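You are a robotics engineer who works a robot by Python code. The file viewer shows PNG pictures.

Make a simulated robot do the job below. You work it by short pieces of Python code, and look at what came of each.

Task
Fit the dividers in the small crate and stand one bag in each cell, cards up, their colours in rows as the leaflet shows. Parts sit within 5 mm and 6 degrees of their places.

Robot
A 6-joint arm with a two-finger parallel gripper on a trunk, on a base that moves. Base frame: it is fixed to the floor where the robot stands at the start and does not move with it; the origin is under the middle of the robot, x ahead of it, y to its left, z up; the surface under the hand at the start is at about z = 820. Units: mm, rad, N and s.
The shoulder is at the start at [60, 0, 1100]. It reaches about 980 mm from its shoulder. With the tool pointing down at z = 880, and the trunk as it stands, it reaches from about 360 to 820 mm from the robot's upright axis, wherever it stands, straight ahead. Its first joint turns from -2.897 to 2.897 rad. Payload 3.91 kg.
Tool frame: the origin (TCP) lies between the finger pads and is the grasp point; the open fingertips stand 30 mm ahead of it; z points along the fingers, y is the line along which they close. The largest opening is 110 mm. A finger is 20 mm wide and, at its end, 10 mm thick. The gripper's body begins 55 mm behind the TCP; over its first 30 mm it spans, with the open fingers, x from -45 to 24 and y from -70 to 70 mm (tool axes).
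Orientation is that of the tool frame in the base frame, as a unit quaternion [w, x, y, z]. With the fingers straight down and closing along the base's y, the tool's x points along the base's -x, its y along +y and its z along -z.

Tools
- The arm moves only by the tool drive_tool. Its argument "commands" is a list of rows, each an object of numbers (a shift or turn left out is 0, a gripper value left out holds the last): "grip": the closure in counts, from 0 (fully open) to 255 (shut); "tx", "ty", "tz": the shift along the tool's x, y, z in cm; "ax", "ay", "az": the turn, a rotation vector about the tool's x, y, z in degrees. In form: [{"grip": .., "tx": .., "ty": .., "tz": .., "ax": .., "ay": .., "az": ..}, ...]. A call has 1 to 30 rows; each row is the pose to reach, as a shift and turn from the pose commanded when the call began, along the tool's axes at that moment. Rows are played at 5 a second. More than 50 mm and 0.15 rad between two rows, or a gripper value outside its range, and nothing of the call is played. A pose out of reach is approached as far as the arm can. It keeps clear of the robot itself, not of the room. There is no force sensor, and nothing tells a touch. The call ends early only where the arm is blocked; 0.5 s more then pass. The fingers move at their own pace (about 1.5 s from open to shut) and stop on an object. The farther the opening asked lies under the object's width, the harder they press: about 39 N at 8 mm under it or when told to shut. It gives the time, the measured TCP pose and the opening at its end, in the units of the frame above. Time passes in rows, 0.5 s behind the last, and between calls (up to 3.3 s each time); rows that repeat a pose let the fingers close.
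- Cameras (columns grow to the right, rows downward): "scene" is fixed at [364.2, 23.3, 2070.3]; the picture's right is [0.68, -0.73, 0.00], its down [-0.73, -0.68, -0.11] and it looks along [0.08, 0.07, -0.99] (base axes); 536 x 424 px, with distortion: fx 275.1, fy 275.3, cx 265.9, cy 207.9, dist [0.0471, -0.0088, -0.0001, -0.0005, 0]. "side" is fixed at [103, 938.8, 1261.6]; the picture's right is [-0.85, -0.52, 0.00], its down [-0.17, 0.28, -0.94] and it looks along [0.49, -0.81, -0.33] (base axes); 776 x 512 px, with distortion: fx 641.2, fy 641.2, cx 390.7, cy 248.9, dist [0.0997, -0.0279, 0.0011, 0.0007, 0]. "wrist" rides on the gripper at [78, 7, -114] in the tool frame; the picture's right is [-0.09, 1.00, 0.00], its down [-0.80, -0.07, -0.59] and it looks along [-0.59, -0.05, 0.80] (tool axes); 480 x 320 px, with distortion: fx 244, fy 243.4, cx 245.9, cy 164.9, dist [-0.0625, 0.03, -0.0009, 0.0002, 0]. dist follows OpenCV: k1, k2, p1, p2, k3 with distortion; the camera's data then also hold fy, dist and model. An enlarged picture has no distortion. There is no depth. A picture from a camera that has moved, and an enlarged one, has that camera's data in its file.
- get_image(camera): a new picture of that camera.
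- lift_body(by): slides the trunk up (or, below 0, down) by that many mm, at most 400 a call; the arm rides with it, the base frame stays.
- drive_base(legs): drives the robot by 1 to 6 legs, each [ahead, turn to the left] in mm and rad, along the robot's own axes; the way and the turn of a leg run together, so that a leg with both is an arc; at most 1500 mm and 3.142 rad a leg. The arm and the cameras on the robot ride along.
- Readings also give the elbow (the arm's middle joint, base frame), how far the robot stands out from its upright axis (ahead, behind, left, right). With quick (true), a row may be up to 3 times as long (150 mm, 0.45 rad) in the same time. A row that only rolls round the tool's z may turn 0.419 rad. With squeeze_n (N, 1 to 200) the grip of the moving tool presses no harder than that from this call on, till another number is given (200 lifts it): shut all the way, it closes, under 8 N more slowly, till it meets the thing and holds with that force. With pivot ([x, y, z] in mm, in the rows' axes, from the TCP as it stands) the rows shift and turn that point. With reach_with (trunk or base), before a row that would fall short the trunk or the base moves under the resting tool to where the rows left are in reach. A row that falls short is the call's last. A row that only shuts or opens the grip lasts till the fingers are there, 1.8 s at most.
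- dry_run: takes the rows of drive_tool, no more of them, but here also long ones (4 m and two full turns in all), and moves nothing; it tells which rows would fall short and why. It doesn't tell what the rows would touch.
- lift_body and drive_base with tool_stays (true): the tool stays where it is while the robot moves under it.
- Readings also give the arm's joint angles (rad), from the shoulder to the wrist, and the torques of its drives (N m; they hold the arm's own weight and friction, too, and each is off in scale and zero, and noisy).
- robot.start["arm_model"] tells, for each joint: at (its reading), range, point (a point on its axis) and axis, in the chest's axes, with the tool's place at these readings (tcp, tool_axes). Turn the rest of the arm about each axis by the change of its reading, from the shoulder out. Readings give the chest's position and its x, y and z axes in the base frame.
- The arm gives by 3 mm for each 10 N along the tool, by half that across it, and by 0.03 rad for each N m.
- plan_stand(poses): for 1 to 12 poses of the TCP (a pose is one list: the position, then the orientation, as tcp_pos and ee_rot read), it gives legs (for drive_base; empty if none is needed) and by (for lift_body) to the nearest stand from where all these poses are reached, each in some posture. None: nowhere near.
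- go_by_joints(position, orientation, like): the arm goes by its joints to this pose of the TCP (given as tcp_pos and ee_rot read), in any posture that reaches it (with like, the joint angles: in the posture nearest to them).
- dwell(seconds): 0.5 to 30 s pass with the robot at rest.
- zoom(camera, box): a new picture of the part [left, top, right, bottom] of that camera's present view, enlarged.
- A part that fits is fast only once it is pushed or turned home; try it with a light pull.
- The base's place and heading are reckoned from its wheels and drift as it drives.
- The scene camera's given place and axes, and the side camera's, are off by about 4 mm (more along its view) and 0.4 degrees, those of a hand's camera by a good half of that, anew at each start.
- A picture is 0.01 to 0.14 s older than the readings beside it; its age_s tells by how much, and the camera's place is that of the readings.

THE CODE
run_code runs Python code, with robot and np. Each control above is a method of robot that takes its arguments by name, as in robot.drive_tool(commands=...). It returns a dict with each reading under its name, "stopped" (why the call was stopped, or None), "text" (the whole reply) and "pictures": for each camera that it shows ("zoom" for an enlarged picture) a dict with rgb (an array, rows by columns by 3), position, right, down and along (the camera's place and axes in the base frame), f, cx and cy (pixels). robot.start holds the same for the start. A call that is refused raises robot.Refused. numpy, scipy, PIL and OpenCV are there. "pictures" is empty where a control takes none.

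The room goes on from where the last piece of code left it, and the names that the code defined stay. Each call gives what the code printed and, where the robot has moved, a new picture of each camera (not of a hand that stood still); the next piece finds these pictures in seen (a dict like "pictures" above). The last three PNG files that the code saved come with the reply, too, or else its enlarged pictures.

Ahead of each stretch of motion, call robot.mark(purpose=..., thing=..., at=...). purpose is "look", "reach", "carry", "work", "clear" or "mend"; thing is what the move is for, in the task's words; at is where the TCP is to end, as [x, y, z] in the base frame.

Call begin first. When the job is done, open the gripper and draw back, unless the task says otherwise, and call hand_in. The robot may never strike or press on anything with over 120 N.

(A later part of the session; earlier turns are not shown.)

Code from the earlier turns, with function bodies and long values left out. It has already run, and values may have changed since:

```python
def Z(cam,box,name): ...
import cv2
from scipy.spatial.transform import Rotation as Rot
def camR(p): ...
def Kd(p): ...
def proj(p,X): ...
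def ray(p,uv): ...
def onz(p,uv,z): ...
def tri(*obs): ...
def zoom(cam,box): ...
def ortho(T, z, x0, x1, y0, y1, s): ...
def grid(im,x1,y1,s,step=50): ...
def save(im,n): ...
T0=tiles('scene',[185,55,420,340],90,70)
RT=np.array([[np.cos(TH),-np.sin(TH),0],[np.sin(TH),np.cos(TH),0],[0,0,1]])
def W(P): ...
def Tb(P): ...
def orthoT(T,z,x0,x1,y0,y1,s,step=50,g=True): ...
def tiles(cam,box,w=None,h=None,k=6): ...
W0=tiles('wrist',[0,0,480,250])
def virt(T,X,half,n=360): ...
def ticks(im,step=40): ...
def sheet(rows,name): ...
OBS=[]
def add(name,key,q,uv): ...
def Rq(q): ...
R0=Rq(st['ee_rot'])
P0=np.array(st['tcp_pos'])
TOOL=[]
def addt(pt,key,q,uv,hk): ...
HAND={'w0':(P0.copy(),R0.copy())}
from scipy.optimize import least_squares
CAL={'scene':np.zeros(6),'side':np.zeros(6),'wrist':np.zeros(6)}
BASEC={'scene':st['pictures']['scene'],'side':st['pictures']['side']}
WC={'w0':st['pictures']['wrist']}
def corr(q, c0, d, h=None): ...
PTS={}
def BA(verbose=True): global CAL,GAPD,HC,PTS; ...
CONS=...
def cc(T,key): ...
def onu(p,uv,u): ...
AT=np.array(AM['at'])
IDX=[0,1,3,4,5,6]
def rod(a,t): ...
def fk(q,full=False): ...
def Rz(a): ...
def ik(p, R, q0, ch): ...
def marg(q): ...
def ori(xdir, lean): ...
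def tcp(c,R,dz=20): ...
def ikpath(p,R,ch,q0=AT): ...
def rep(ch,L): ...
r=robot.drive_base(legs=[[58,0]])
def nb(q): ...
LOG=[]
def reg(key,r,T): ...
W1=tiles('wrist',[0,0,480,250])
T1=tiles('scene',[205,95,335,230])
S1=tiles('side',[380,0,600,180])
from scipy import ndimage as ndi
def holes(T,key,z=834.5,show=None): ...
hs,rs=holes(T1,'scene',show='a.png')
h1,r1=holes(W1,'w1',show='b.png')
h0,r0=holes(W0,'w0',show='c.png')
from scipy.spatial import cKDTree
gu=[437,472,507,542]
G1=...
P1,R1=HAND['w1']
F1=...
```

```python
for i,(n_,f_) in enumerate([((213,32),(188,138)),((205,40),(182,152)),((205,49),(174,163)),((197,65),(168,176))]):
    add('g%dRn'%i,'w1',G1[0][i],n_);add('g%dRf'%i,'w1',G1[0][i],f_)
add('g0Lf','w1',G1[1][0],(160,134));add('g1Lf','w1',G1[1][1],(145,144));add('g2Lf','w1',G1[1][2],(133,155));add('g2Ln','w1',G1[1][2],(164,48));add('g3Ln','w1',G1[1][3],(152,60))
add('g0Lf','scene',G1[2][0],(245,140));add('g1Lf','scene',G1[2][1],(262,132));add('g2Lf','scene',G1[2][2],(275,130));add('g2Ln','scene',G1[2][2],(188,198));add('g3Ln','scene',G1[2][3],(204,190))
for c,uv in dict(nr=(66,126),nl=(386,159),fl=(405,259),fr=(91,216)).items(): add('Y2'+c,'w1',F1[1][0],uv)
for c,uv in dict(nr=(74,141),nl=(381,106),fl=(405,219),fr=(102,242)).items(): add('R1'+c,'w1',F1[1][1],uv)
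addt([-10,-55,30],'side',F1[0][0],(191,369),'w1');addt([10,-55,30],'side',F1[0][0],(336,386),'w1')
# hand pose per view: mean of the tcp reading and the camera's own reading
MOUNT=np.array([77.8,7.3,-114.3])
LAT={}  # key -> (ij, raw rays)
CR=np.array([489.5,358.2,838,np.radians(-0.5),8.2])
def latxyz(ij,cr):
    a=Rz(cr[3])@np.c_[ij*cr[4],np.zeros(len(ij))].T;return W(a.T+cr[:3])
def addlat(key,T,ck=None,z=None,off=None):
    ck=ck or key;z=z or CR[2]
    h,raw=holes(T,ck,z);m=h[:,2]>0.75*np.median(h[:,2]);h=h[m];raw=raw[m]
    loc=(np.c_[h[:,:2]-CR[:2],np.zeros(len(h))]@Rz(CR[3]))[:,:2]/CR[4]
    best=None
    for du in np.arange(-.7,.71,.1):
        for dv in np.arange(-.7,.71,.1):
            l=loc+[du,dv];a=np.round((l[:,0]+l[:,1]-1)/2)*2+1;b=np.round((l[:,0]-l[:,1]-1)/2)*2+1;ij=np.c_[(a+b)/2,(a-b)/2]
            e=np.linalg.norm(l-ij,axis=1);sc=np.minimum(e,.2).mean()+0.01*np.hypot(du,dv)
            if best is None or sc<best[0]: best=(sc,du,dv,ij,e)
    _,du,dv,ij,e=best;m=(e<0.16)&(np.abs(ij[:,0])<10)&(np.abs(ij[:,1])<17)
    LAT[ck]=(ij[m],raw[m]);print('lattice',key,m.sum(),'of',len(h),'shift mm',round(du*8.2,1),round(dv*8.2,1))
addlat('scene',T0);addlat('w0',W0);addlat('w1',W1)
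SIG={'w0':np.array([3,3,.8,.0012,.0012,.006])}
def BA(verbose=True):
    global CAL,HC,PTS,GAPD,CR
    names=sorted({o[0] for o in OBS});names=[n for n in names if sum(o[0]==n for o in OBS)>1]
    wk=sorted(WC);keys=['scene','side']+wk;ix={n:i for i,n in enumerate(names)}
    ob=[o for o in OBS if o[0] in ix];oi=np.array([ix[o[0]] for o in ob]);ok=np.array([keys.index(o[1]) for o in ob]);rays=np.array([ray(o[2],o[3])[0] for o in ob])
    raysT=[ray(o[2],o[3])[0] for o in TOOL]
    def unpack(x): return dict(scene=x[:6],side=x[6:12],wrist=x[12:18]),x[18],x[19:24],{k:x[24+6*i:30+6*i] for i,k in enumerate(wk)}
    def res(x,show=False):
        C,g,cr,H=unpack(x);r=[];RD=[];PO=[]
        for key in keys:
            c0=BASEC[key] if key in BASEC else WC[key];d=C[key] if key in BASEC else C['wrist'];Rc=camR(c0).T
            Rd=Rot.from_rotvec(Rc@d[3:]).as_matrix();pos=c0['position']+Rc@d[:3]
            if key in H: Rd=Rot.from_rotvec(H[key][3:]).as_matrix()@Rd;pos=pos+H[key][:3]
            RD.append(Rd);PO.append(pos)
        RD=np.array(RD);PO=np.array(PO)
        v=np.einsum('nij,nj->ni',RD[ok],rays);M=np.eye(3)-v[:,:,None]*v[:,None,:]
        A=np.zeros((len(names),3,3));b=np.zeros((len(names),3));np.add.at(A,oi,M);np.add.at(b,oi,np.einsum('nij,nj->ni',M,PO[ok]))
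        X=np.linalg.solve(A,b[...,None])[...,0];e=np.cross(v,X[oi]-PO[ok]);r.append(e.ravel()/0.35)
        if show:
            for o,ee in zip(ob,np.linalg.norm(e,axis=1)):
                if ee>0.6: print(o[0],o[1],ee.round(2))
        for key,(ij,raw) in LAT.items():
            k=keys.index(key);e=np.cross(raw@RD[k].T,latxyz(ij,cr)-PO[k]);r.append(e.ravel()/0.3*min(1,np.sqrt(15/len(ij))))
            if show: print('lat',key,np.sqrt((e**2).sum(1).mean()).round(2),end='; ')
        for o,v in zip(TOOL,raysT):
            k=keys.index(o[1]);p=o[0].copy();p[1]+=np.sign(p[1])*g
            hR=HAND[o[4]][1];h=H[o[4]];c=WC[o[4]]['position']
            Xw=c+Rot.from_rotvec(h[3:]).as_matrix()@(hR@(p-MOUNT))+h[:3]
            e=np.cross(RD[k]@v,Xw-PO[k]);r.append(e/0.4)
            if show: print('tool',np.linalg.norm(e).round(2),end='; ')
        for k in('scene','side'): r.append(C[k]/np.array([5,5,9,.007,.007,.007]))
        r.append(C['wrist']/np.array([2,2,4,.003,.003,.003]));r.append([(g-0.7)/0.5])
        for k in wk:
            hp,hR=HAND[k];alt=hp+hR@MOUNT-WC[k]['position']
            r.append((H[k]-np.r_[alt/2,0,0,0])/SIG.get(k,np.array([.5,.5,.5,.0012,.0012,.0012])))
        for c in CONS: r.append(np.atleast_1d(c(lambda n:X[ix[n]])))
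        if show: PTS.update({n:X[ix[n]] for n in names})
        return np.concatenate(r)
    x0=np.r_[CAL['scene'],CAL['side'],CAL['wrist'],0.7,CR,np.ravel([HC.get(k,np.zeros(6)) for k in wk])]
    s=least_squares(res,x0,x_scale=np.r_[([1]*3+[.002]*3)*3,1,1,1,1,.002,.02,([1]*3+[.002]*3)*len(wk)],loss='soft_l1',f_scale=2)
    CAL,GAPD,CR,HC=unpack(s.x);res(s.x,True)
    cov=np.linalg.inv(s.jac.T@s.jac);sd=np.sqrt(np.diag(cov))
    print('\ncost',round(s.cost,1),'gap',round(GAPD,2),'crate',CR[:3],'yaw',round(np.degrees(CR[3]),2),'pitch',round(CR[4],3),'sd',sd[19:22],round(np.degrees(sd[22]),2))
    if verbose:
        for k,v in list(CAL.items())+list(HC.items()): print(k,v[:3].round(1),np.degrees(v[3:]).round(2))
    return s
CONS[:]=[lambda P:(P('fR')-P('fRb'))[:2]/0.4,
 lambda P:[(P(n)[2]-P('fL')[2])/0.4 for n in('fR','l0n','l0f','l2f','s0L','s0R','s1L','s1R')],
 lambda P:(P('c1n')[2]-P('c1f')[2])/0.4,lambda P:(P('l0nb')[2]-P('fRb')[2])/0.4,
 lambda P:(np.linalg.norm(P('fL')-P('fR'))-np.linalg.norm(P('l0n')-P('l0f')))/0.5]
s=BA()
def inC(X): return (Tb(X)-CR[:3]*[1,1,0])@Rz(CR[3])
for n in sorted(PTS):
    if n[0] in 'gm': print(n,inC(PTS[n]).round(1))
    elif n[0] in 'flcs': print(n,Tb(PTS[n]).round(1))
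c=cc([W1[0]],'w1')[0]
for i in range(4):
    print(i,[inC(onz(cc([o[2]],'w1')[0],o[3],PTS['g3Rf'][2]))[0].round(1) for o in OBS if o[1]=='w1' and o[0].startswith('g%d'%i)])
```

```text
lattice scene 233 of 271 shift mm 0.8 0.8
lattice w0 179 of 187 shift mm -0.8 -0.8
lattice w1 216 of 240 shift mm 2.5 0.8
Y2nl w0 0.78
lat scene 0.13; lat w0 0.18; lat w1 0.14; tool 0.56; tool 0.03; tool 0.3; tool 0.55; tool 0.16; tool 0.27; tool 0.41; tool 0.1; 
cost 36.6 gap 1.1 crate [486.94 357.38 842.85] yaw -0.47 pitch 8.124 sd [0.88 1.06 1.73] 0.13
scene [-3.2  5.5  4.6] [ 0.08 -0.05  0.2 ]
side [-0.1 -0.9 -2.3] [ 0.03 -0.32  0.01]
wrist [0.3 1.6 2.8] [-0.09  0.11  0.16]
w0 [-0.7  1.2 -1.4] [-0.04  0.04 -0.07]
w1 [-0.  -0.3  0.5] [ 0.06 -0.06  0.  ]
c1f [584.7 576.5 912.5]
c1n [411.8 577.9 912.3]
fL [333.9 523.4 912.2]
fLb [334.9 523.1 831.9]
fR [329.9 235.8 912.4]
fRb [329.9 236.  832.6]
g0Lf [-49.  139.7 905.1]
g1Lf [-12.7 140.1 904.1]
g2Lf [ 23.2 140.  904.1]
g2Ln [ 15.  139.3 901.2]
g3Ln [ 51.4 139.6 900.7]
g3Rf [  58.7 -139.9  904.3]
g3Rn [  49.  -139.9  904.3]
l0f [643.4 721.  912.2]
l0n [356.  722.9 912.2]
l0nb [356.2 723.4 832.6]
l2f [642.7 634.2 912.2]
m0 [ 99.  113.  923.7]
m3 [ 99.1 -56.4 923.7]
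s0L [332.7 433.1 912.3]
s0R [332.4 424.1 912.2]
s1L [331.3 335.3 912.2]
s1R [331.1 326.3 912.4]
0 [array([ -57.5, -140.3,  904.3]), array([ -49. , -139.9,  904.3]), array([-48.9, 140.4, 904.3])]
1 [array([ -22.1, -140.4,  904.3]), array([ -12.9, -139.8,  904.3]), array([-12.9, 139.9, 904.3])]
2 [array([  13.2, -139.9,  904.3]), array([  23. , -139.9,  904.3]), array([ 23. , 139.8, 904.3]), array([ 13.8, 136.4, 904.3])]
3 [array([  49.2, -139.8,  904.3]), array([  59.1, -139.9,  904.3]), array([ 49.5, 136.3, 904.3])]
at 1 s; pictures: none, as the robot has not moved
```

```python
def box_pts(lo,hi,d=8):
    ax=[np.linspace(lo[i],hi[i],max(2,int(np.ceil(abs(hi[i]-lo[i])/d))+1)) for i in range(3)]
    G=np.stack(np.meshgrid(*ax,indexing='ij'),-1).reshape(-1,3)
    return G[np.any(np.isclose(G,lo)|np.isclose(G,hi),axis=1)]
ang=np.linspace(0,2*np.pi,20,endpoint=False)
BODY=np.vstack([box_pts((-45,-70,-103),(24,70,-55)),np.array([(37*np.cos(a),37*np.sin(a),z) for a in ang for z in(-105,-120,-140,-160)]),box_pts((68,-10,-146),(108,24,-103),12)])
def fingers(o):
    P=np.vstack([box_pts((-10,0,3),(10,10,30),5),box_pts((-10,0,-45),(10,15,3),8),box_pts((-14,0,-55),(14,20,-45),8)])+[0,o/2,0]
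    return np.vstack([P,P*[1,-1,1]])
ENV={}
def setbox(n,lo,hi,yaw=0,R=None,c=None):
    lo=np.array(lo,float);hi=np.array(hi,float);ENV[n]=((lo+hi)/2 if c is None else np.array(c,float),(hi-lo)/2,Rz(np.radians(yaw)) if R is None else R)
def sdf(b,P):
    q=np.abs((P-b[0])@b[2])-b[1];return np.linalg.norm(np.maximum(q,0),axis=1)+np.minimum(q.max(1),0)
def C(u,v,z): return Rz(CR[3])@np.array([u,v,0.])+[CR[0],CR[1],z]
setbox('board',(316,-350,800),(920,742,832.5));setbox('table',(297,-398,760),(925,790,822))
setbox('wall',(938,-900,0),(1100,1200,2200));setbox('shelf',(686,-400,1229),(940,800,1320))
a=np.arctan2(860-717,1097-832);setbox('leaflet',(0,0,0),(4,424,302),R=rod(np.array([0,1.,0]),a),c=(789,416,965))
for n,c,h in[('rimN',C(-107,0,882),(13,178,51)),('rimF',C(107,0,882),(13,178,51)),('rimL',C(0,165,882),(120,13,51)),('rimR',C(0,-165,882),(120,13,51))]: ENV[n]=(c,np.array(h,float),Rz(CR[3]))
setbox('F',(330,235,832),(334,524,912.3),-0.8)
for n,v in(('L0',722),('L1',664),('L2',635.1)): setbox(n,(356,v-2,832),(644,v+2,912.3),-0.4)
for n,v in(('C0',606.1),('C1',577.2)): setbox(n,(412,v-2,832),(585,v+2,912.3),-0.4)
setbox('rackN',(425,555,832),(445,737,857));setbox('rackF',(540,555,832),(560,737,857))
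BAG=dict(R1=(484,-94,1.5),R2=(353,103,180),R3=(663,-299,0),R4=(840,-201,0),R5=(840,-301,0),Y1=(483,4,0),Y2=(662,-95,1),Y3=(474,-286,-1),Y4=(733,81,90),Y5=(833,25,-99),B1=(664,101,-1),B2=(664,3,0),B3=(663,-200,0),B4=(655,332,90),B5=(862,685,0))
def setbag(n):
    u,v,a=BAG[n];R=Rz(np.radians(a));ENV[n]=(np.array([u,v,846.])+R@[-76,0,0],np.array([49,42.,14]),R);ENV[n+'c']=(np.array([u,v,845.])+R@[-7,0,0],np.array([20,41.7,2.7]),R)
for n in BAG: setbag(n)
CH=[Tb([59.3,0,1100]),np.radians(18)]
Q=AT.copy()
# state: reference point (table frame, 3), xdir, lean, roll (deg), opening (mm), dz (reference point ahead of the TCP)
def pose(s):
    R=ori(s[3],s[4])@Rz(np.radians(s[5]));return s[:3]-R[:,2]*s[7],R
CMD=[np.array([486.0,50.0,1126.0]),np.array([[-1.,0,0],[0,1,0],[0,0,-1]])]
ST=np.r_[Tb(CMD[0]),198,0,0,110,0]
def wp(p=None,x=None,l=None,r=None,o=None,dz=None,v=215,w=38,t=0,d=None): return dict(p=p,x=x,l=l,r=r,o=o,dz=dz,v=v,w=w,t=t,d=d)
def plan(ws,s0=None,win=0.4):
    s=(ST if s0 is None else s0).copy();S=[s.copy()];T=[0.]
    for w in ws:
        n=s.copy()
        if w['p'] is not None: n[:3]=w['p']
        if w['d'] is not None: n[:3]+=w['d']
        for i,k in((3,'x'),(4,'l'),(5,'r'),(6,'o'),(7,'dz')):
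            if w[k] is not None: n[i]=w[k]
        ps=[pose(s+(n-s)*f) for f in np.linspace(0,1,9)]
        dist=8*max(np.linalg.norm(b[0]-a[0]) for a,b in zip(ps,ps[1:]));an=8*max(np.degrees(Rot.from_matrix(a[1].T@b[1]).magnitude()) for a,b in zip(ps,ps[1:]))
        T.append(T[-1]+max(dist/w['v'],an/w['w'],w['t'],1e-3));S.append(n);s=n
    S=np.array(S);T=np.array(T);n=int(np.ceil((T[-1]+win)/0.2-1e-6));tt=np.arange(1,n+1)*(T[-1]+win)/n
    off=np.linspace(-win,0,21)
    out=np.array([[np.interp(t+off,T,S[:,k]).mean() for k in range(8)] for t in tt]);out[-1]=S[-1]
    return out
def rows_of(SS,cmd=None):
    p0,R0_=cmd or CMD;rows=[]
    for s in SS:
        p,R=pose(s);p=W(p);R=RT@R;t=R0_.T@(p-p0)/10;a=np.degrees(Rot.from_matrix(R0_.T@R).as_rotvec())
        rows.append(dict(grip=float(np.clip(255*(1-s[6]/110),0,255)),tx=float(t[0]),ty=float(t[1]),tz=float(t[2]),ax=float(a[0]),ay=float(a[1]),az=float(a[2])))
    return rows
HELD=None;HO=None   # points of the held thing in the tool frame; opening when holding
def check(SS,s0=None,q0=None,ch=None,held=None,skip=(),lim=25,quiet=False):
    q=(Q if q0 is None else q0).copy();ch=ch or CH;prev=ST if s0 is None else s0;best={};qs=[];held=HELD if held is None else held;worst=0;dq=0
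    for k,s in enumerate(SS):
        q_=q.copy()
        for f in(.5,1):
            m=prev+(s-prev)*f;p,R=pose(m);q,e=ik(p,R,q,ch);worst=max(worst,e)
            pts=fk(q,True)[2]@Rz(ch[1]).T+ch[0];arm=np.array([pts[5]+(pts[4]-pts[5])*t for t in np.linspace(0,1.3,8)]+[pts[3]]);ar=np.r_[62,[50]*7,70]
            o=max(m[6],HO or 0);parts={'fing':fingers(o)@R.T+p,'body':BODY@R.T+p}
            if held is not None and len(held): parts['held']=held@R.T+p
            for n,b in ENV.items():
                if n in skip: continue
                for pn,P in parts.items():
                    d=sdf(b,P).min()
                    if d<best.get((pn,n),(lim,))[0]: best[(pn,n)]=(d,k)
                d=(sdf(b,arm)-ar).min()
                if d<best.get(('arm',n),(lim+15,))[0]: best[('arm',n)]=(d,k)
        dq=max(dq,np.abs(q-q_).max());qs.append(q.copy());prev=s
    qs=np.array(qs)
    if not quiet:
        print('rows',len(SS),'ik err %.1f'%worst,'joint margin %.2f'%min(marg(x) for x in qs),'max dq/row %.2f'%dq,'min|q6| %.2f'%np.abs(qs[:,5]).min(),'min q4 %.2f'%qs[:,3].min(),'end q',qs[-1][IDX].round(2))
        print('  near:',', '.join('%s-%s %.0f@%d'%(k[0],k[1],v[0],v[1]) for k,v in sorted(best.items(),key=lambda kv:kv[1][0])))
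    return qs,best,worst
LAST=r
def meas(r=None):
    r=r or LAST;return Tb(r['tcp_pos']),RT.T@Rq(r['ee_rot'])
def run(SS,**kw):
    global ST,CMD,Q,LAST
    assert len(SS)<=30,len(SS)
    r=robot.drive_tool(commands=rows_of(SS),**kw);LAST=r
    ST=SS[-1].copy();p,R=pose(ST);CMD=[W(p),RT@R];Q=np.array(r['joint angles'])
    pm,Rm=meas(r);er=np.degrees(Rot.from_matrix(Rm@R.T).as_rotvec())
    print('t',r['time'],'stopped',r['stopped'],'open',r['opening'],'tcp',pm.round(1),'err',(pm-p).round(1),er.round(2),'q',Q[IDX].round(2),'trunk',r['trunk travel left (down, up)'][1])
    if r['stopped'] or np.linalg.norm(pm-p)>6: print(r['text']);raise RuntimeError('move fell short')
    return r
FC=(Tb(PTS['fL'])+Tb(PTS['fR']))/2
SS=plan([wp(p=[FC[0],FC[1],985],x=269.2,o=26,dz=0)])
check(SS);print(robot.dry_run(commands=rows_of(SS))['text'])
```

```text
rows 12 ik err 0.0 joint margin 0.33 max dq/row 0.07 min|q6| 0.62 min q4 2.15 end q [-0.69  0.32  2.2   0.    0.62 -0.55]
  near: 
every row is in reach
at 1 s; pictures: scene, wrist, side
```

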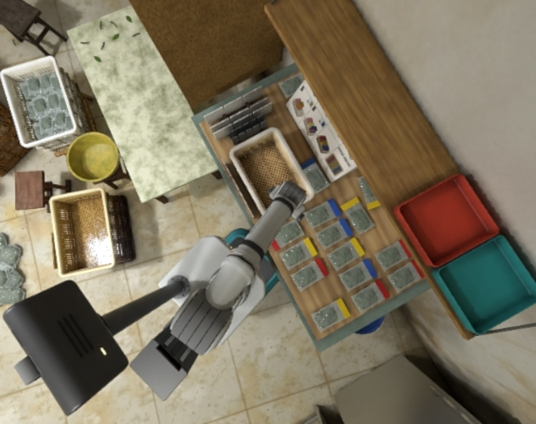

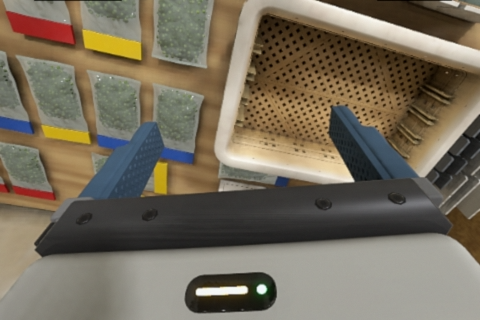

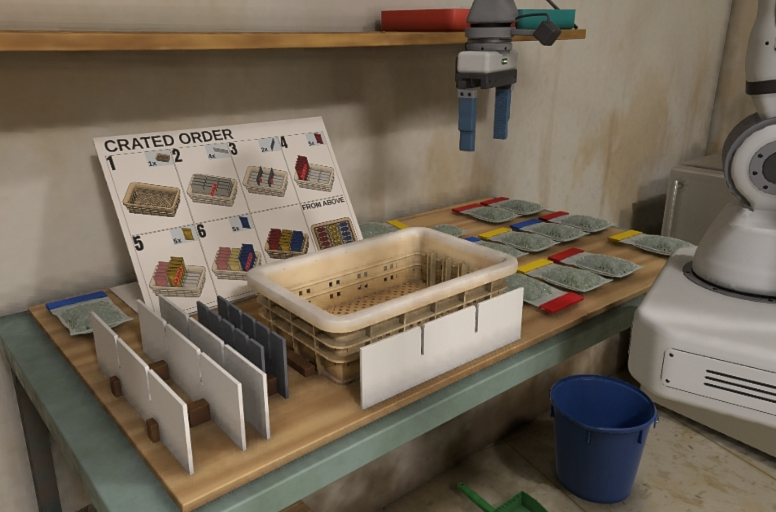

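```python
SS=plan([wp(p=[FC[0],FC[1],975],x=269.2,o=26,dz=0)])
robot.mark(purpose='reach',thing='long divider',at=W([FC[0],FC[1],917]).tolist())
r=run(SS)
W2=tiles('wrist',[0,0,480,250]);reg('w2',r,W2)
addlat('w2',W2)
P2,R2_=HAND['w2']
S2=tiles('side',[380,200,560,360])
sheet([[virt(W2,P2+R2_@np.array([0,0,20]),35,600),virt(S2,P2+R2_@np.array([0,0,20]),35,600)],[virt(W2,PTS['fL'],25,600),virt(W2,PTS['s1L'],25,600)]],'a.png')
```

```text
t 4.5 stopped None open 25.5 tcp [331.1 380.8 974.8] err [-0.8  1.1 -0.2] [-0.39 -0.14  0.09] q [-0.69  0.34  2.21 -0.01  0.6  -0.55] trunk 85.0
w2 cam in tool [  78.7    6.4 -114.9] [[-0.0885, 0.996, -0.0003], [-0.799, -0.0712, -0.5971], [-0.5948, -0.0526, 0.8021]]
lattice w2 165 of 176 shift mm -2.5 -0.8
at 5 s; pictures: scene, wrist, side, a.png
```

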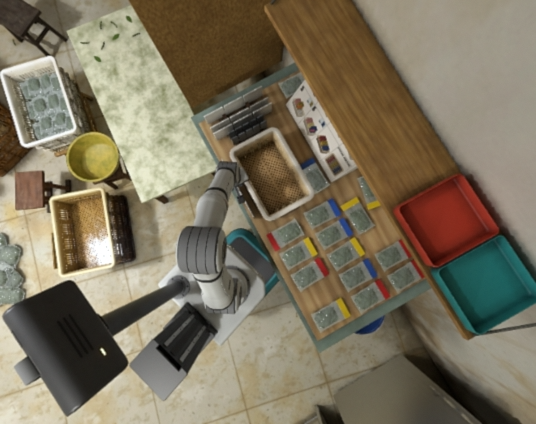

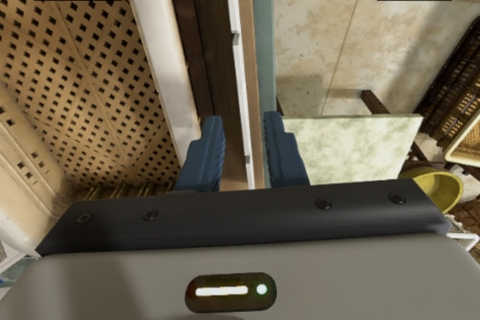

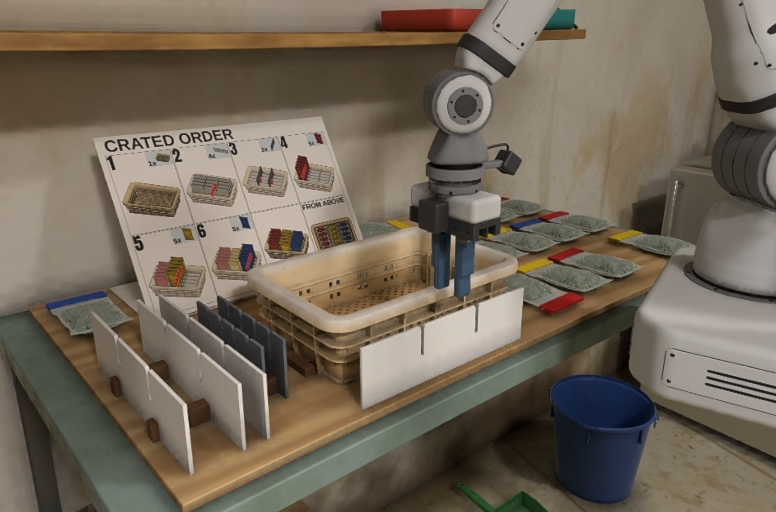

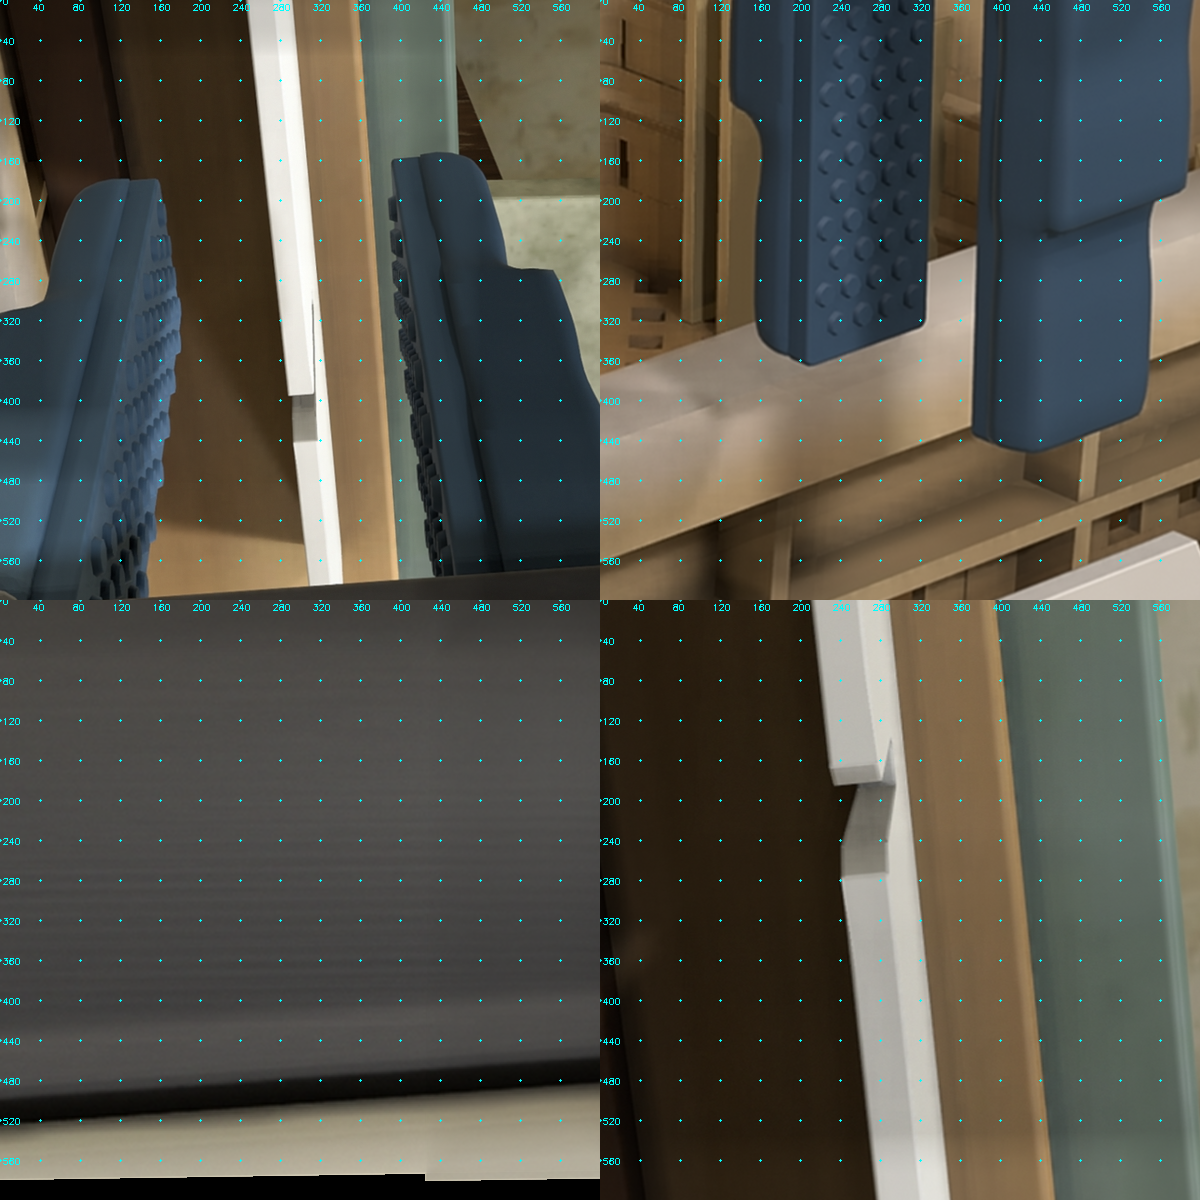

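```python
qa=virt(W2,P2+R2_@np.array([0,0,20]),35,600);qb=virt(S2,P2+R2_@np.array([0,0,20]),35,600);qd=virt(W2,PTS['s1L'],25,600)
add('s1L','w2',qd,(264.5,273));add('s1R','w2',qd,(254,166));add('s0R','w2',qa,(300.5,394));add('s0L','w2',qa,(305,440))
h=12.9
addt([10,-h,30],'w2',qa,(159.5,179),'w2');addt([10,h,30],'w2',qa,(392,159),'w2')
addt([-10,-h,30],'side',qb,(209,367),'w2');addt([10,-h,30],'side',qb,(326,326),'w2');addt([-10,h,30],'side',qb,(372,435),'w2')
def mounts():
    global MR,MOUNT
    MR=Rot.from_matrix([HAND[k][1].T@camR(WC[k]).T for k in WC]).mean().as_matrix()
    m=np.mean([HAND[k][1].T@(WC[k]['position']-HAND[k][0]) for k in WC],0);MOUNT=np.clip(m,np.array([78,7,-114])-.3,np.array([78,7,-114])+.3)
def handof(k,h=None):
    h=HC[k] if h is None else h
    R=Rot.from_rotvec(h[3:]).as_matrix()@camR(WC[k]).T@MR.T
    return WC[k]['position']+h[:3]-R@MOUNT,R
def hprior(k,h):
    p,R=handof(k,h);e=np.r_[p-HAND[k][0],Rot.from_matrix(R@HAND[k][1].T).as_rotvec()]
    sg=SIG.get(k,np.array([.7,.7,.7,.003,.003,.003]))
    return np.r_[h/sg,e/sg]
SIG['w0']=np.array([3,3,.8,.003,.003,.007])
def BA(verbose=True):
    global CAL,HC,PTS,GAPD,CR
    mounts()
    names=sorted({o[0] for o in OBS});names=[n for n in names if sum(o[0]==n for o in OBS)>1]
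    wk=sorted(WC);keys=['scene','side']+wk;ix={n:i for i,n in enumerate(names)}
    ob=[o for o in OBS if o[0] in ix];oi=np.array([ix[o[0]] for o in ob]);ok=np.array([keys.index(o[1]) for o in ob]);rays=np.array([ray(o[2],o[3])[0] for o in ob])
    raysT=[ray(o[2],o[3])[0] for o in TOOL]
    def unpack(x): return dict(scene=x[:6],side=x[6:12],wrist=x[12:18]),x[18],x[19:24],{k:x[24+6*i:30+6*i] for i,k in enumerate(wk)}
    def res(x,show=False):
        C_,g,cr,H=unpack(x);r=[];RD=[];PO=[]
        for key in keys:
            c0=BASEC[key] if key in BASEC else WC[key];d=C_[key] if key in BASEC else C_['wrist'];Rc=camR(c0).T
            Rd=Rot.from_rotvec(Rc@d[3:]).as_matrix();pos=c0['position']+Rc@d[:3]
            if key in H: Rd=Rot.from_rotvec(H[key][3:]).as_matrix()@Rd;pos=pos+H[key][:3]
            RD.append(Rd);PO.append(pos)
        RD=np.array(RD);PO=np.array(PO)
        v=np.einsum('nij,nj->ni',RD[ok],rays);M=np.eye(3)-v[:,:,None]*v[:,None,:]
        A=np.zeros((len(names),3,3));b=np.zeros((len(names),3));np.add.at(A,oi,M);np.add.at(b,oi,np.einsum('nij,nj->ni',M,PO[ok]))
        X=np.linalg.solve(A,b[...,None])[...,0];e=np.cross(v,X[oi]-PO[ok]);r.append(e.ravel()/0.35)
        if show:
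            for o,ee in zip(ob,np.linalg.norm(e,axis=1)):
                if ee>0.6: print(o[0],o[1],ee.round(2))
        for key,(ij,raw) in LAT.items():
            k=keys.index(key);e=np.cross(raw@RD[k].T,latxyz(ij,cr)-PO[k]);r.append(e.ravel()/0.3*min(1,np.sqrt(15/len(ij))))
            if show: print('lat',key,np.sqrt((e**2).sum(1).mean()).round(2),end='; ')
        for o,v in zip(TOOL,raysT):
            k=keys.index(o[1]);p=o[0].copy();p[1]+=np.sign(p[1])*g
            hp,hR=handof(o[4],H[o[4]]);e=np.cross(RD[k]@v,hp+hR@p-PO[k]);r.append(e/0.35)
            if show: print('tool',np.linalg.norm(e).round(2),end='; ')
        for k in('scene','side'): r.append(C_[k]/np.array([5,5,9,.007,.007,.007]))
        r.append(C_['wrist']/np.array([2,2,4,.003,.003,.003]));r.append([(g-0.7)/0.5])
        for k in wk: r.append(hprior(k,H[k]))
        for c in CONS: r.append(np.atleast_1d(c(lambda n:X[ix[n]])))
        if show: PTS.update({n:X[ix[n]] for n in names})
        return np.concatenate(r)
    x0=np.r_[CAL['scene'],CAL['side'],CAL['wrist'],0.7,CR,np.ravel([HC.get(k,np.zeros(6)) for k in wk])]
    s=least_squares(res,x0,x_scale=np.r_[([1]*3+[.002]*3)*3,1,1,1,1,.002,.02,([1]*3+[.002]*3)*len(wk)],loss='soft_l1',f_scale=2)
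    CAL,GAPD,CR,HC=unpack(s.x);res(s.x,True)
    cov=np.linalg.inv(s.jac.T@s.jac);sd=np.sqrt(np.diag(cov))
    print('\ncost',round(s.cost,1),'gap',round(GAPD,2),'crate',CR[:3],'yaw',round(np.degrees(CR[3]),2),'pitch',round(CR[4],3),'sd',sd[19:22],round(np.degrees(sd[22]),2))
    if verbose:
        for k,v in list(CAL.items())+list(HC.items()): print(k,v[:3].round(1),np.degrees(v[3:]).round(2))
    return s
s=BA()
for n in ('fL','fR','l0n','l0f','l2f','c1n','c1f'): print(n,Tb(PTS[n]).round(1))
def herr(k):
    p,R=handof(k);pc,Rc=pose(ST);return (Tb(p)-pc).round(2),np.degrees(Rot.from_matrix(RT.T@R@Rc.T).as_rotvec()).round(2)
print('hand - commanded',herr('w2'))
pf,Rf=fk(Q);print('FK',Tb(pf+np.array([59.5,0,1100]))-pose(ST)[0],np.degrees(Rot.from_matrix(RT.T@Rf@pose(ST)[1].T).as_rotvec()))
print(r['text'])
```

```text
Y2nl w0 0.8
lat scene 0.13; lat w0 0.17; lat w1 0.14; lat w2 0.21; tool 0.44; tool 0.33; tool 0.29; tool 0.61; tool 0.34; tool 0.17; tool 0.14; tool 0.2; tool 0.45; tool 0.29; tool 0.33; tool 0.23; tool 0.27; 
cost 46.8 gap 0.87 crate [488.15 357.93 841.8 ] yaw -0.55 pitch 8.139 sd [0.6  0.54 0.92] 0.12
scene [-3.4  5.8  3.5] [ 0.13 -0.01  0.28]
side [-2.5 -0.5 -3.5] [ 0.04 -0.25  0.05]
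wrist [0.8 1.7 3.2] [-0.05  0.03  0.2 ]
w0 [-0.5  1.2 -1.4] [-0.03 -0.01 -0.08]
w1 [ 0.2 -0.4  0.4] [ 0.06 -0.12 -0.02]
w2 [-0.7  0.3 -0.1] [-0.09  0.12  0.02]
fL [335.  524.4 911.5]
fR [330.5 236.3 911.7]
l0n [357.4 724.3 911.5]
l0f [645.4 722.  911.6]
l2f [644.6 635.  911.6]
c1n [413.1 578.9 911.6]
c1f [586.3 577.3 911.9]
hand - commanded (array([-0.7 ,  0.65,  0.32]), array([-0.35, -0.12,  0.08]))
FK [-0.23 -0.83 -0.19] [-0.34 -0.06  0.12]
time: 4.5
tcp_pos: [432.6, 259.8, 974.8]
ee_rot: [-0.002, -0.583, 0.813, -0.003]
opening: 25.5
joint angles: [-0.691, 0.337, 0.0, 2.21, -0.007, 0.599, -0.548]
joint torques: [0.24, -15.67, -0.4, -5.52, -0.01, 0.02, 0.09]
elbow: [251.5, 108.4, 1467.3]
joints allow a turn about the tool's z of: [3.491, -2.443]
trunk travel left (down, up): [-525.0, 85.0]
robot x, y, heading: [58.5, -0.3, -0.001]
stands out: [434.0, 260.0, 318.0, 263.0]
chest position: [59.2, -0.6, 1099.6]
chest axes: [[1.0, -0.0003, 0.0], [0.0003, 1.0, -0.0001], [0.0, 0.0001, 1.0]]
at 5 s; pictures: none, as the robot has not moved
```

```python
def addgrip(SS,o,n=1):
    s=SS[-1].copy();s[6]=o;return np.vstack([SS]+[s]*n)
def heldpts(c,R,half,s=None):
    p,Rt=pose(ST if s is None else s);P=box_pts(-np.array(half),np.array(half),8)@R.T+c;return (P-p)@Rt
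FC=(Tb(PTS['fL'])+Tb(PTS['fR']))/2
SS=addgrip(plan([wp(p=[FC[0]+.5,FC[1]-.5,916.5],x=269.1,v=120)]),0)
r=run(SS)
assert 0.3<r['opening']<5
HELD=heldpts([FC[0],FC[1],871.7],Rz(np.radians(-.9)),(2,144,40));HO=4;del ENV['F']
g=C(54,0,0);yw=np.degrees(CR[3])
SS=plan([wp(d=[0,0,125],v=180),wp(p=[g[0]+.3,g[1]-.3,1036],x=270+yw),wp(p=[g[0]+.3,g[1]-.3,996],v=120)])
qs,b,e=check(SS)
robot.mark(purpose='carry',thing='long divider',at=W([g[0],g[1],927]).tolist())
assert min(v[0] for k,v in b.items() if k[1]!='board')>2
r=run(SS)
def look(key,box=[0,0,480,220]):
    T=tiles('wrist',box);reg(key,LAST,T);return T
W3=look('w3');addlat('w3',W3);s=BA(False);print(herr('w3'))
S3=cc(tiles('side',[230,170,530,340]),'side');T3=cc(tiles('scene',[220,110,330,230]),'scene')
V=[[virt(S3,W(C(54,-142,908)),22,480),virt(T3,W(C(54,142,908)),22,480),virt(T3,W(C(54,-142,908)),22,480)]];sheet(V,'a.png')
```

```text
t 6.6 stopped None open 2.7 tcp [331.2 381.6 916.3] err [-2.1  1.7 -0.2] [-0.39 -0.14  0.19] q [-0.69  0.47  2.22 -0.01  0.45 -0.55] trunk 85.0
rows 13 ik err 0.0 joint margin 0.34 max dq/row 0.09 min|q6| 0.46 min q4 1.76 end q [-0.33  0.54  1.78  0.    0.83 -0.92]
  near: held-board 3@0, held-rimL 7@10, held-rimR 9@11, held-table 14@0, fing-rimN 17@0, held-rimN 19@5
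t 9.7 stopped None open 2.6 tcp [544.8 353.9 995.1] err [ 2.4 -3.2 -0.9] [ 0.16  0.02 -0.09] q [-0.32  0.54  1.78  0.    0.83 -0.93] trunk 85.0
w3 cam in tool [  75.5    6.5 -114.2] [[-0.0884, 0.9961, -0.0003], [-0.8017, -0.0712, -0.5935], [-0.5912, -0.0523, 0.8048]]
lattice w3 151 of 180 shift mm -0.8 -0.0
Y2nl w0 0.8
lat scene 0.14; lat w0 0.17; lat w1 0.14; lat w2 0.21; lat w3 0.08; tool 0.42; tool 0.35; tool 0.36; tool 0.55; tool 0.36; tool 0.19; tool 0.17; tool 0.18; tool 0.46; tool 0.34; tool 0.3; tool 0.23; tool 0.26; 
cost 50.8 gap 0.85 crate [488.19 357.5  841.7 ] yaw -0.6 pitch 8.138 sd [0.45 0.46 0.77] 0.11
(array([ 2.47, -1.58, -0.85]), array([ 0.14,  0.05, -0.13]))
at 10 s; pictures: scene, wrist, side, a.png
```

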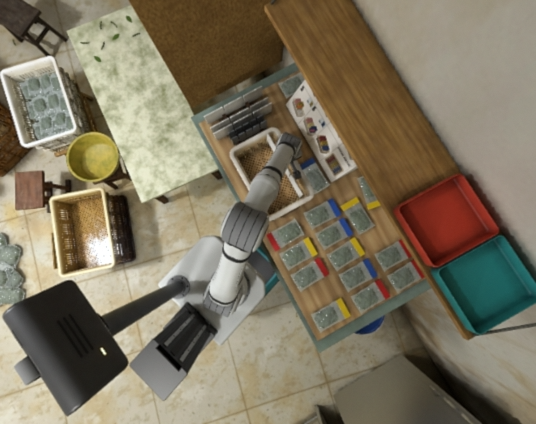

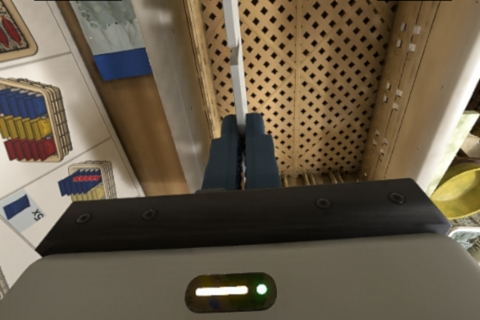

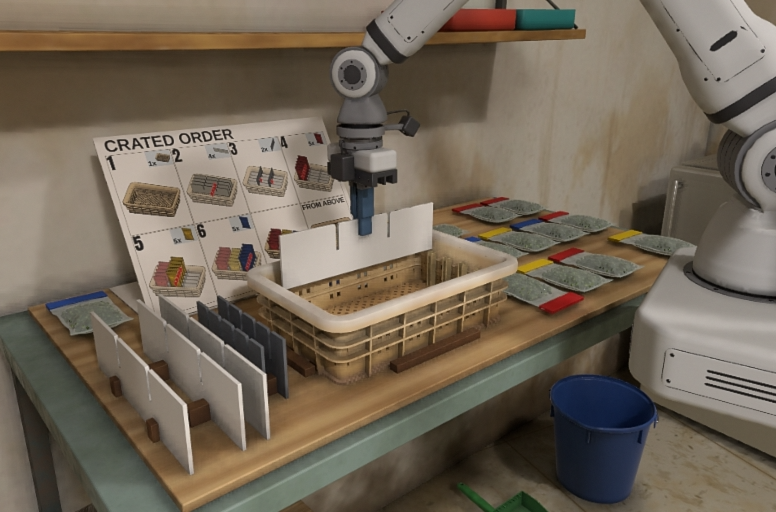

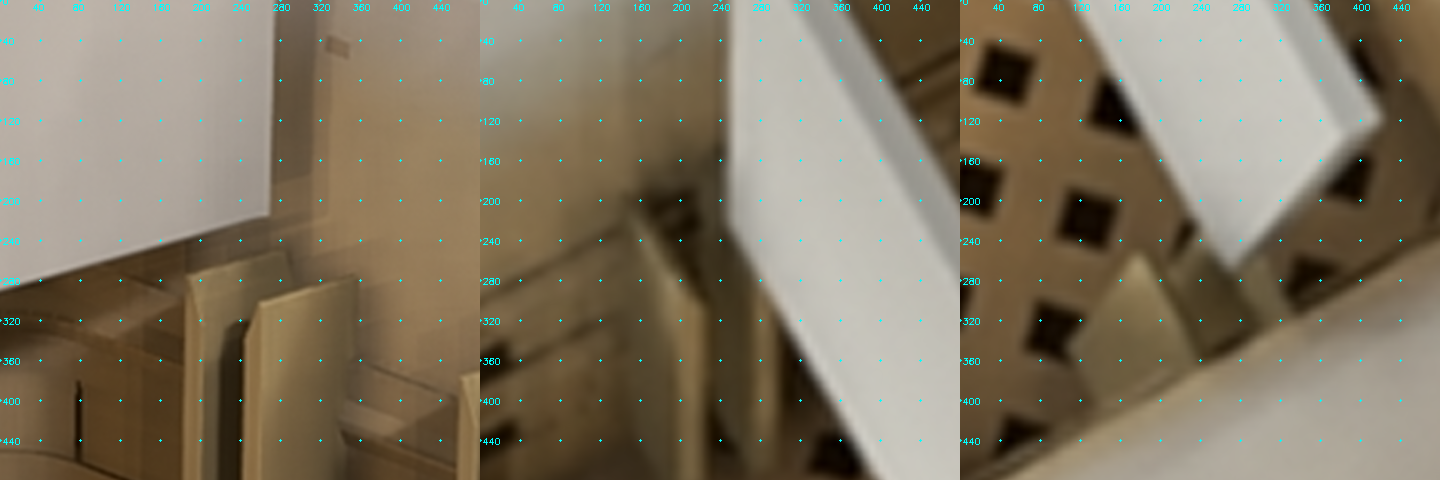

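```python
V=[[virt(T,W(C(56,v,z)),12,360) for v,z in((145,990),(-145,990),(145,910),(-145,910))] for T in (T3,S3)];sheet(V,'a.png')
print(LAST['text'])
pf,Rf=fk(Q);print('FK',Tb(pf+np.array([59.5,0,1100]))-pose(ST)[0],np.degrees(Rot.from_matrix(RT.T@Rf@pose(ST)[1].T).as_rotvec()))
print(robot.dry_run(commands=[dict(tx=0)])['text'])
```

```text
time: 9.7
tcp_pos: [627.5, 168.2, 995.1]
ee_rot: [0.001, -0.583, 0.812, 0.001]
opening: 2.6
joint angles: [-0.321, 0.541, 0.0, 1.775, 0.003, 0.826, -0.927]
joint torques: [0.29, -20.77, -0.47, -6.9, 0.02, -0.07, 0.04]
elbow: [342.6, 75.4, 1423.4]
joints allow a turn about the tool's z of: [3.84, -2.094]
trunk travel left (down, up): [-525.0, 85.0]
robot x, y, heading: [58.6, -0.3, -0.001]
stands out: [629.0, 260.0, 263.0, 263.0]
chest position: [59.5, -0.6, 1099.6]
chest axes: [[1.0, -0.0003, -0.0002], [0.0003, 1.0, 0.0], [0.0002, 0.0, 1.0]]
FK [ 2.22 -2.   -0.58] [ 0.08  0.1  -0.06]
every row is in reach
at 10 s; pictures: scene, wrist, side, a.png
```

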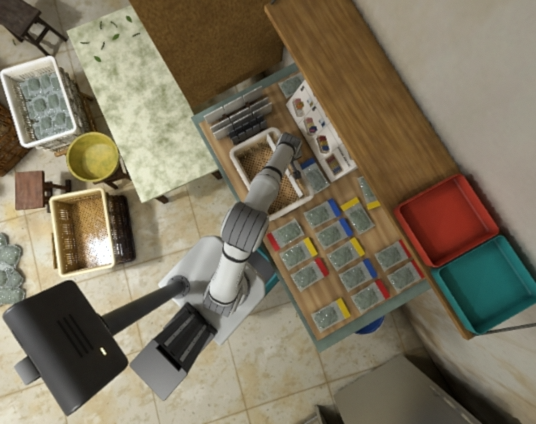

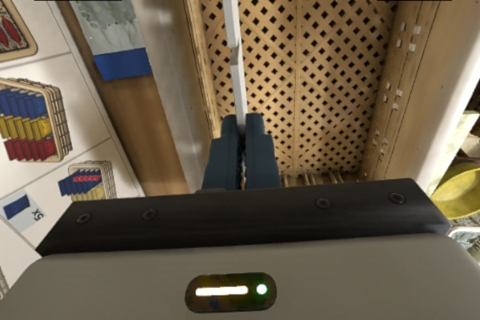

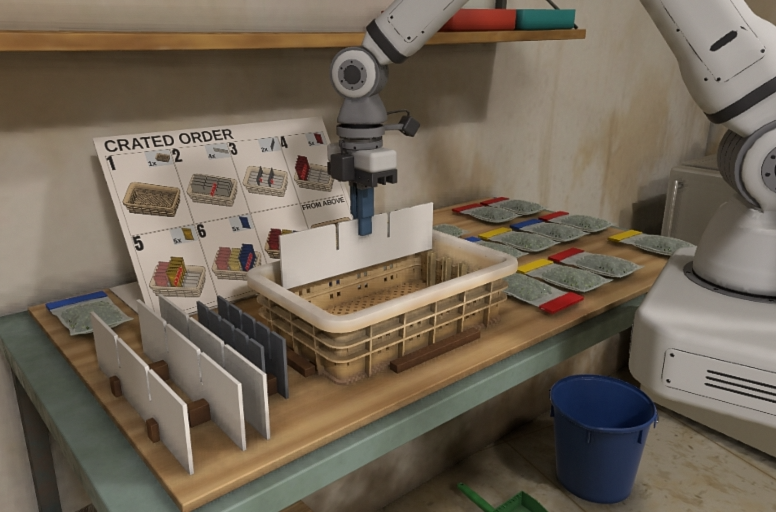

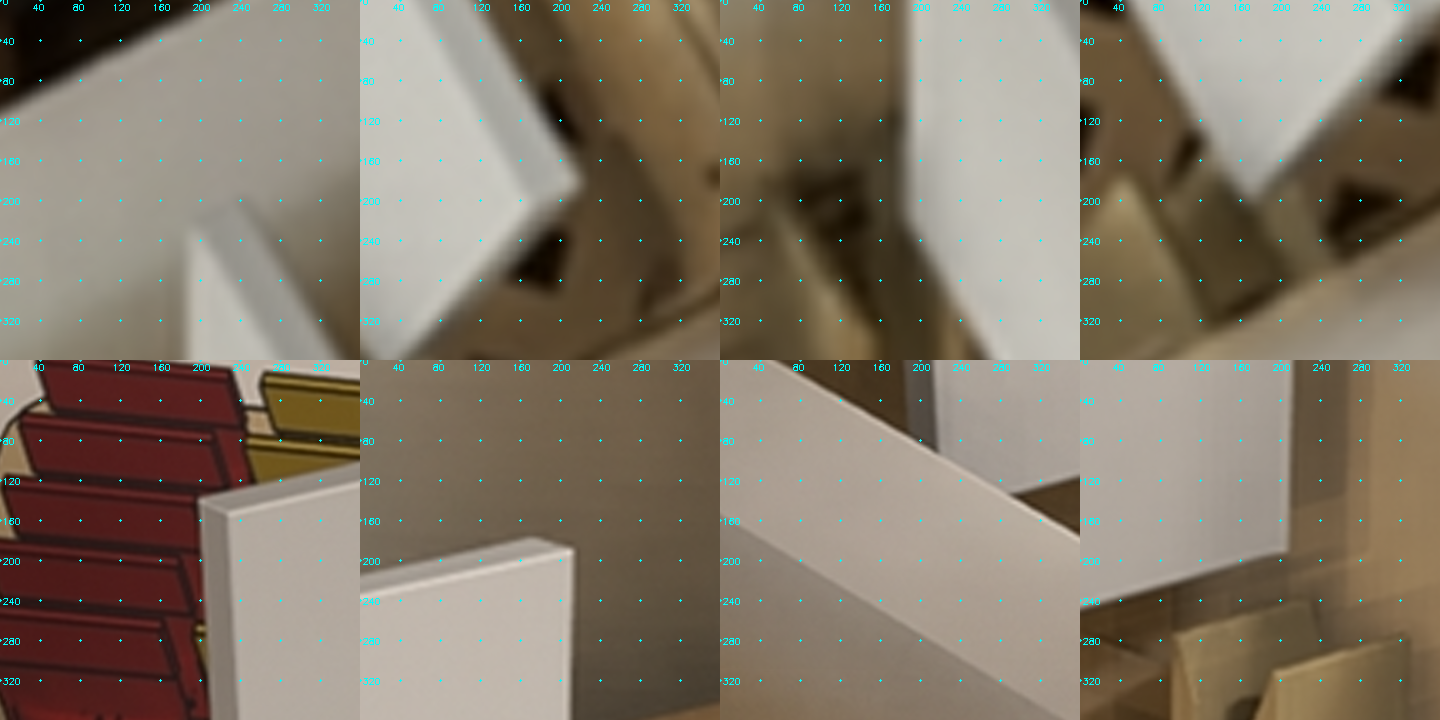

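```python
for n,i,a_,b_ in(('topL',0,(213,214),(214,146)),('topR',1,(199,195),(193,183)),('botR near face',3,(172,207),(209,191))):
    X,e=tri((V[0][i],a_),(V[1][i],b_));print(n,inC(X).round(2),e)
print('botL near',inC(onz(V[0][2],[(186,217)],911)))
for n in('g3Rf','g3Rn','g2Lf','g1Lf'): print(n,inC(PTS[n]).round(2))
print('hand',inC(handof('w3')[0]),'cmd',inC(CMD[0]))
```

```text
topL [ 56.67 141.53 991.35] [0.3, 0.3]
topR [  56.62 -146.61  989.4 ] [0.2, 0.2]
botR near face [  54.71 -146.38  909.24] [0.1, 0.1]
botL near [[ 54.91 142.14 911.  ]]
g3Rf [  58.63 -140.21  903.7 ]
g3Rn [  48.95 -140.18  903.72]
g2Lf [ 23.18 140.24 903.  ]
g1Lf [-12.79 140.4  902.95]
hand [ 56.74  -1.37 995.15] cmd [ 54.26   0.18 996.  ]
at 10 s; pictures: none, as the robot has not moved
```

```python
tq0=np.array(LAST['joint torques'])
SS=plan([wp(d=[-2.65,2.5,-2],l=-0.39,t=0.4),wp(d=[0,0,-14],v=35),wp(d=[0,0,-52.5],v=70)])
r=run(SS)
def force(tq0):
    a,B,pts,ax=fk(Q,True);J=np.array([np.cross(ax[i],a-pts[i]) for i in IDX])/1000
    return np.linalg.lstsq(J,-(np.array(LAST['joint torques'])-tq0)[IDX],rcond=None)[0].round(1)
print(tq0,r['joint torques'],force(tq0))
S3=cc(tiles('side',[260,220,470,300]),'side');T3=cc(tiles('scene',[230,120,320,210]),'scene')
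V=[[virt(T,W(C(54,v,z)),15,360) for v,z in((144,923),(-144,923),(49,923),(-49,923))] for T in (T3,S3)];sheet(V,'a.png')
```

```text
t 11.8 stopped None open 2.7 tcp [539.6 358.6 927.1] err [-0.2 -1.  -0.4] [ 0.14  0.04 -0.09] q [-0.34  0.65  1.81 -0.01  0.69 -0.91] trunk 85.0
[  0.29 -20.77  -0.47  -6.9    0.02  -0.07   0.04] [0.74, -20.79, -0.64, -5.47, 0.07, -0.06, 0.02] [ 2.4  1.6 -0.7]
at 12 s; pictures: scene, wrist, side, a.png
```

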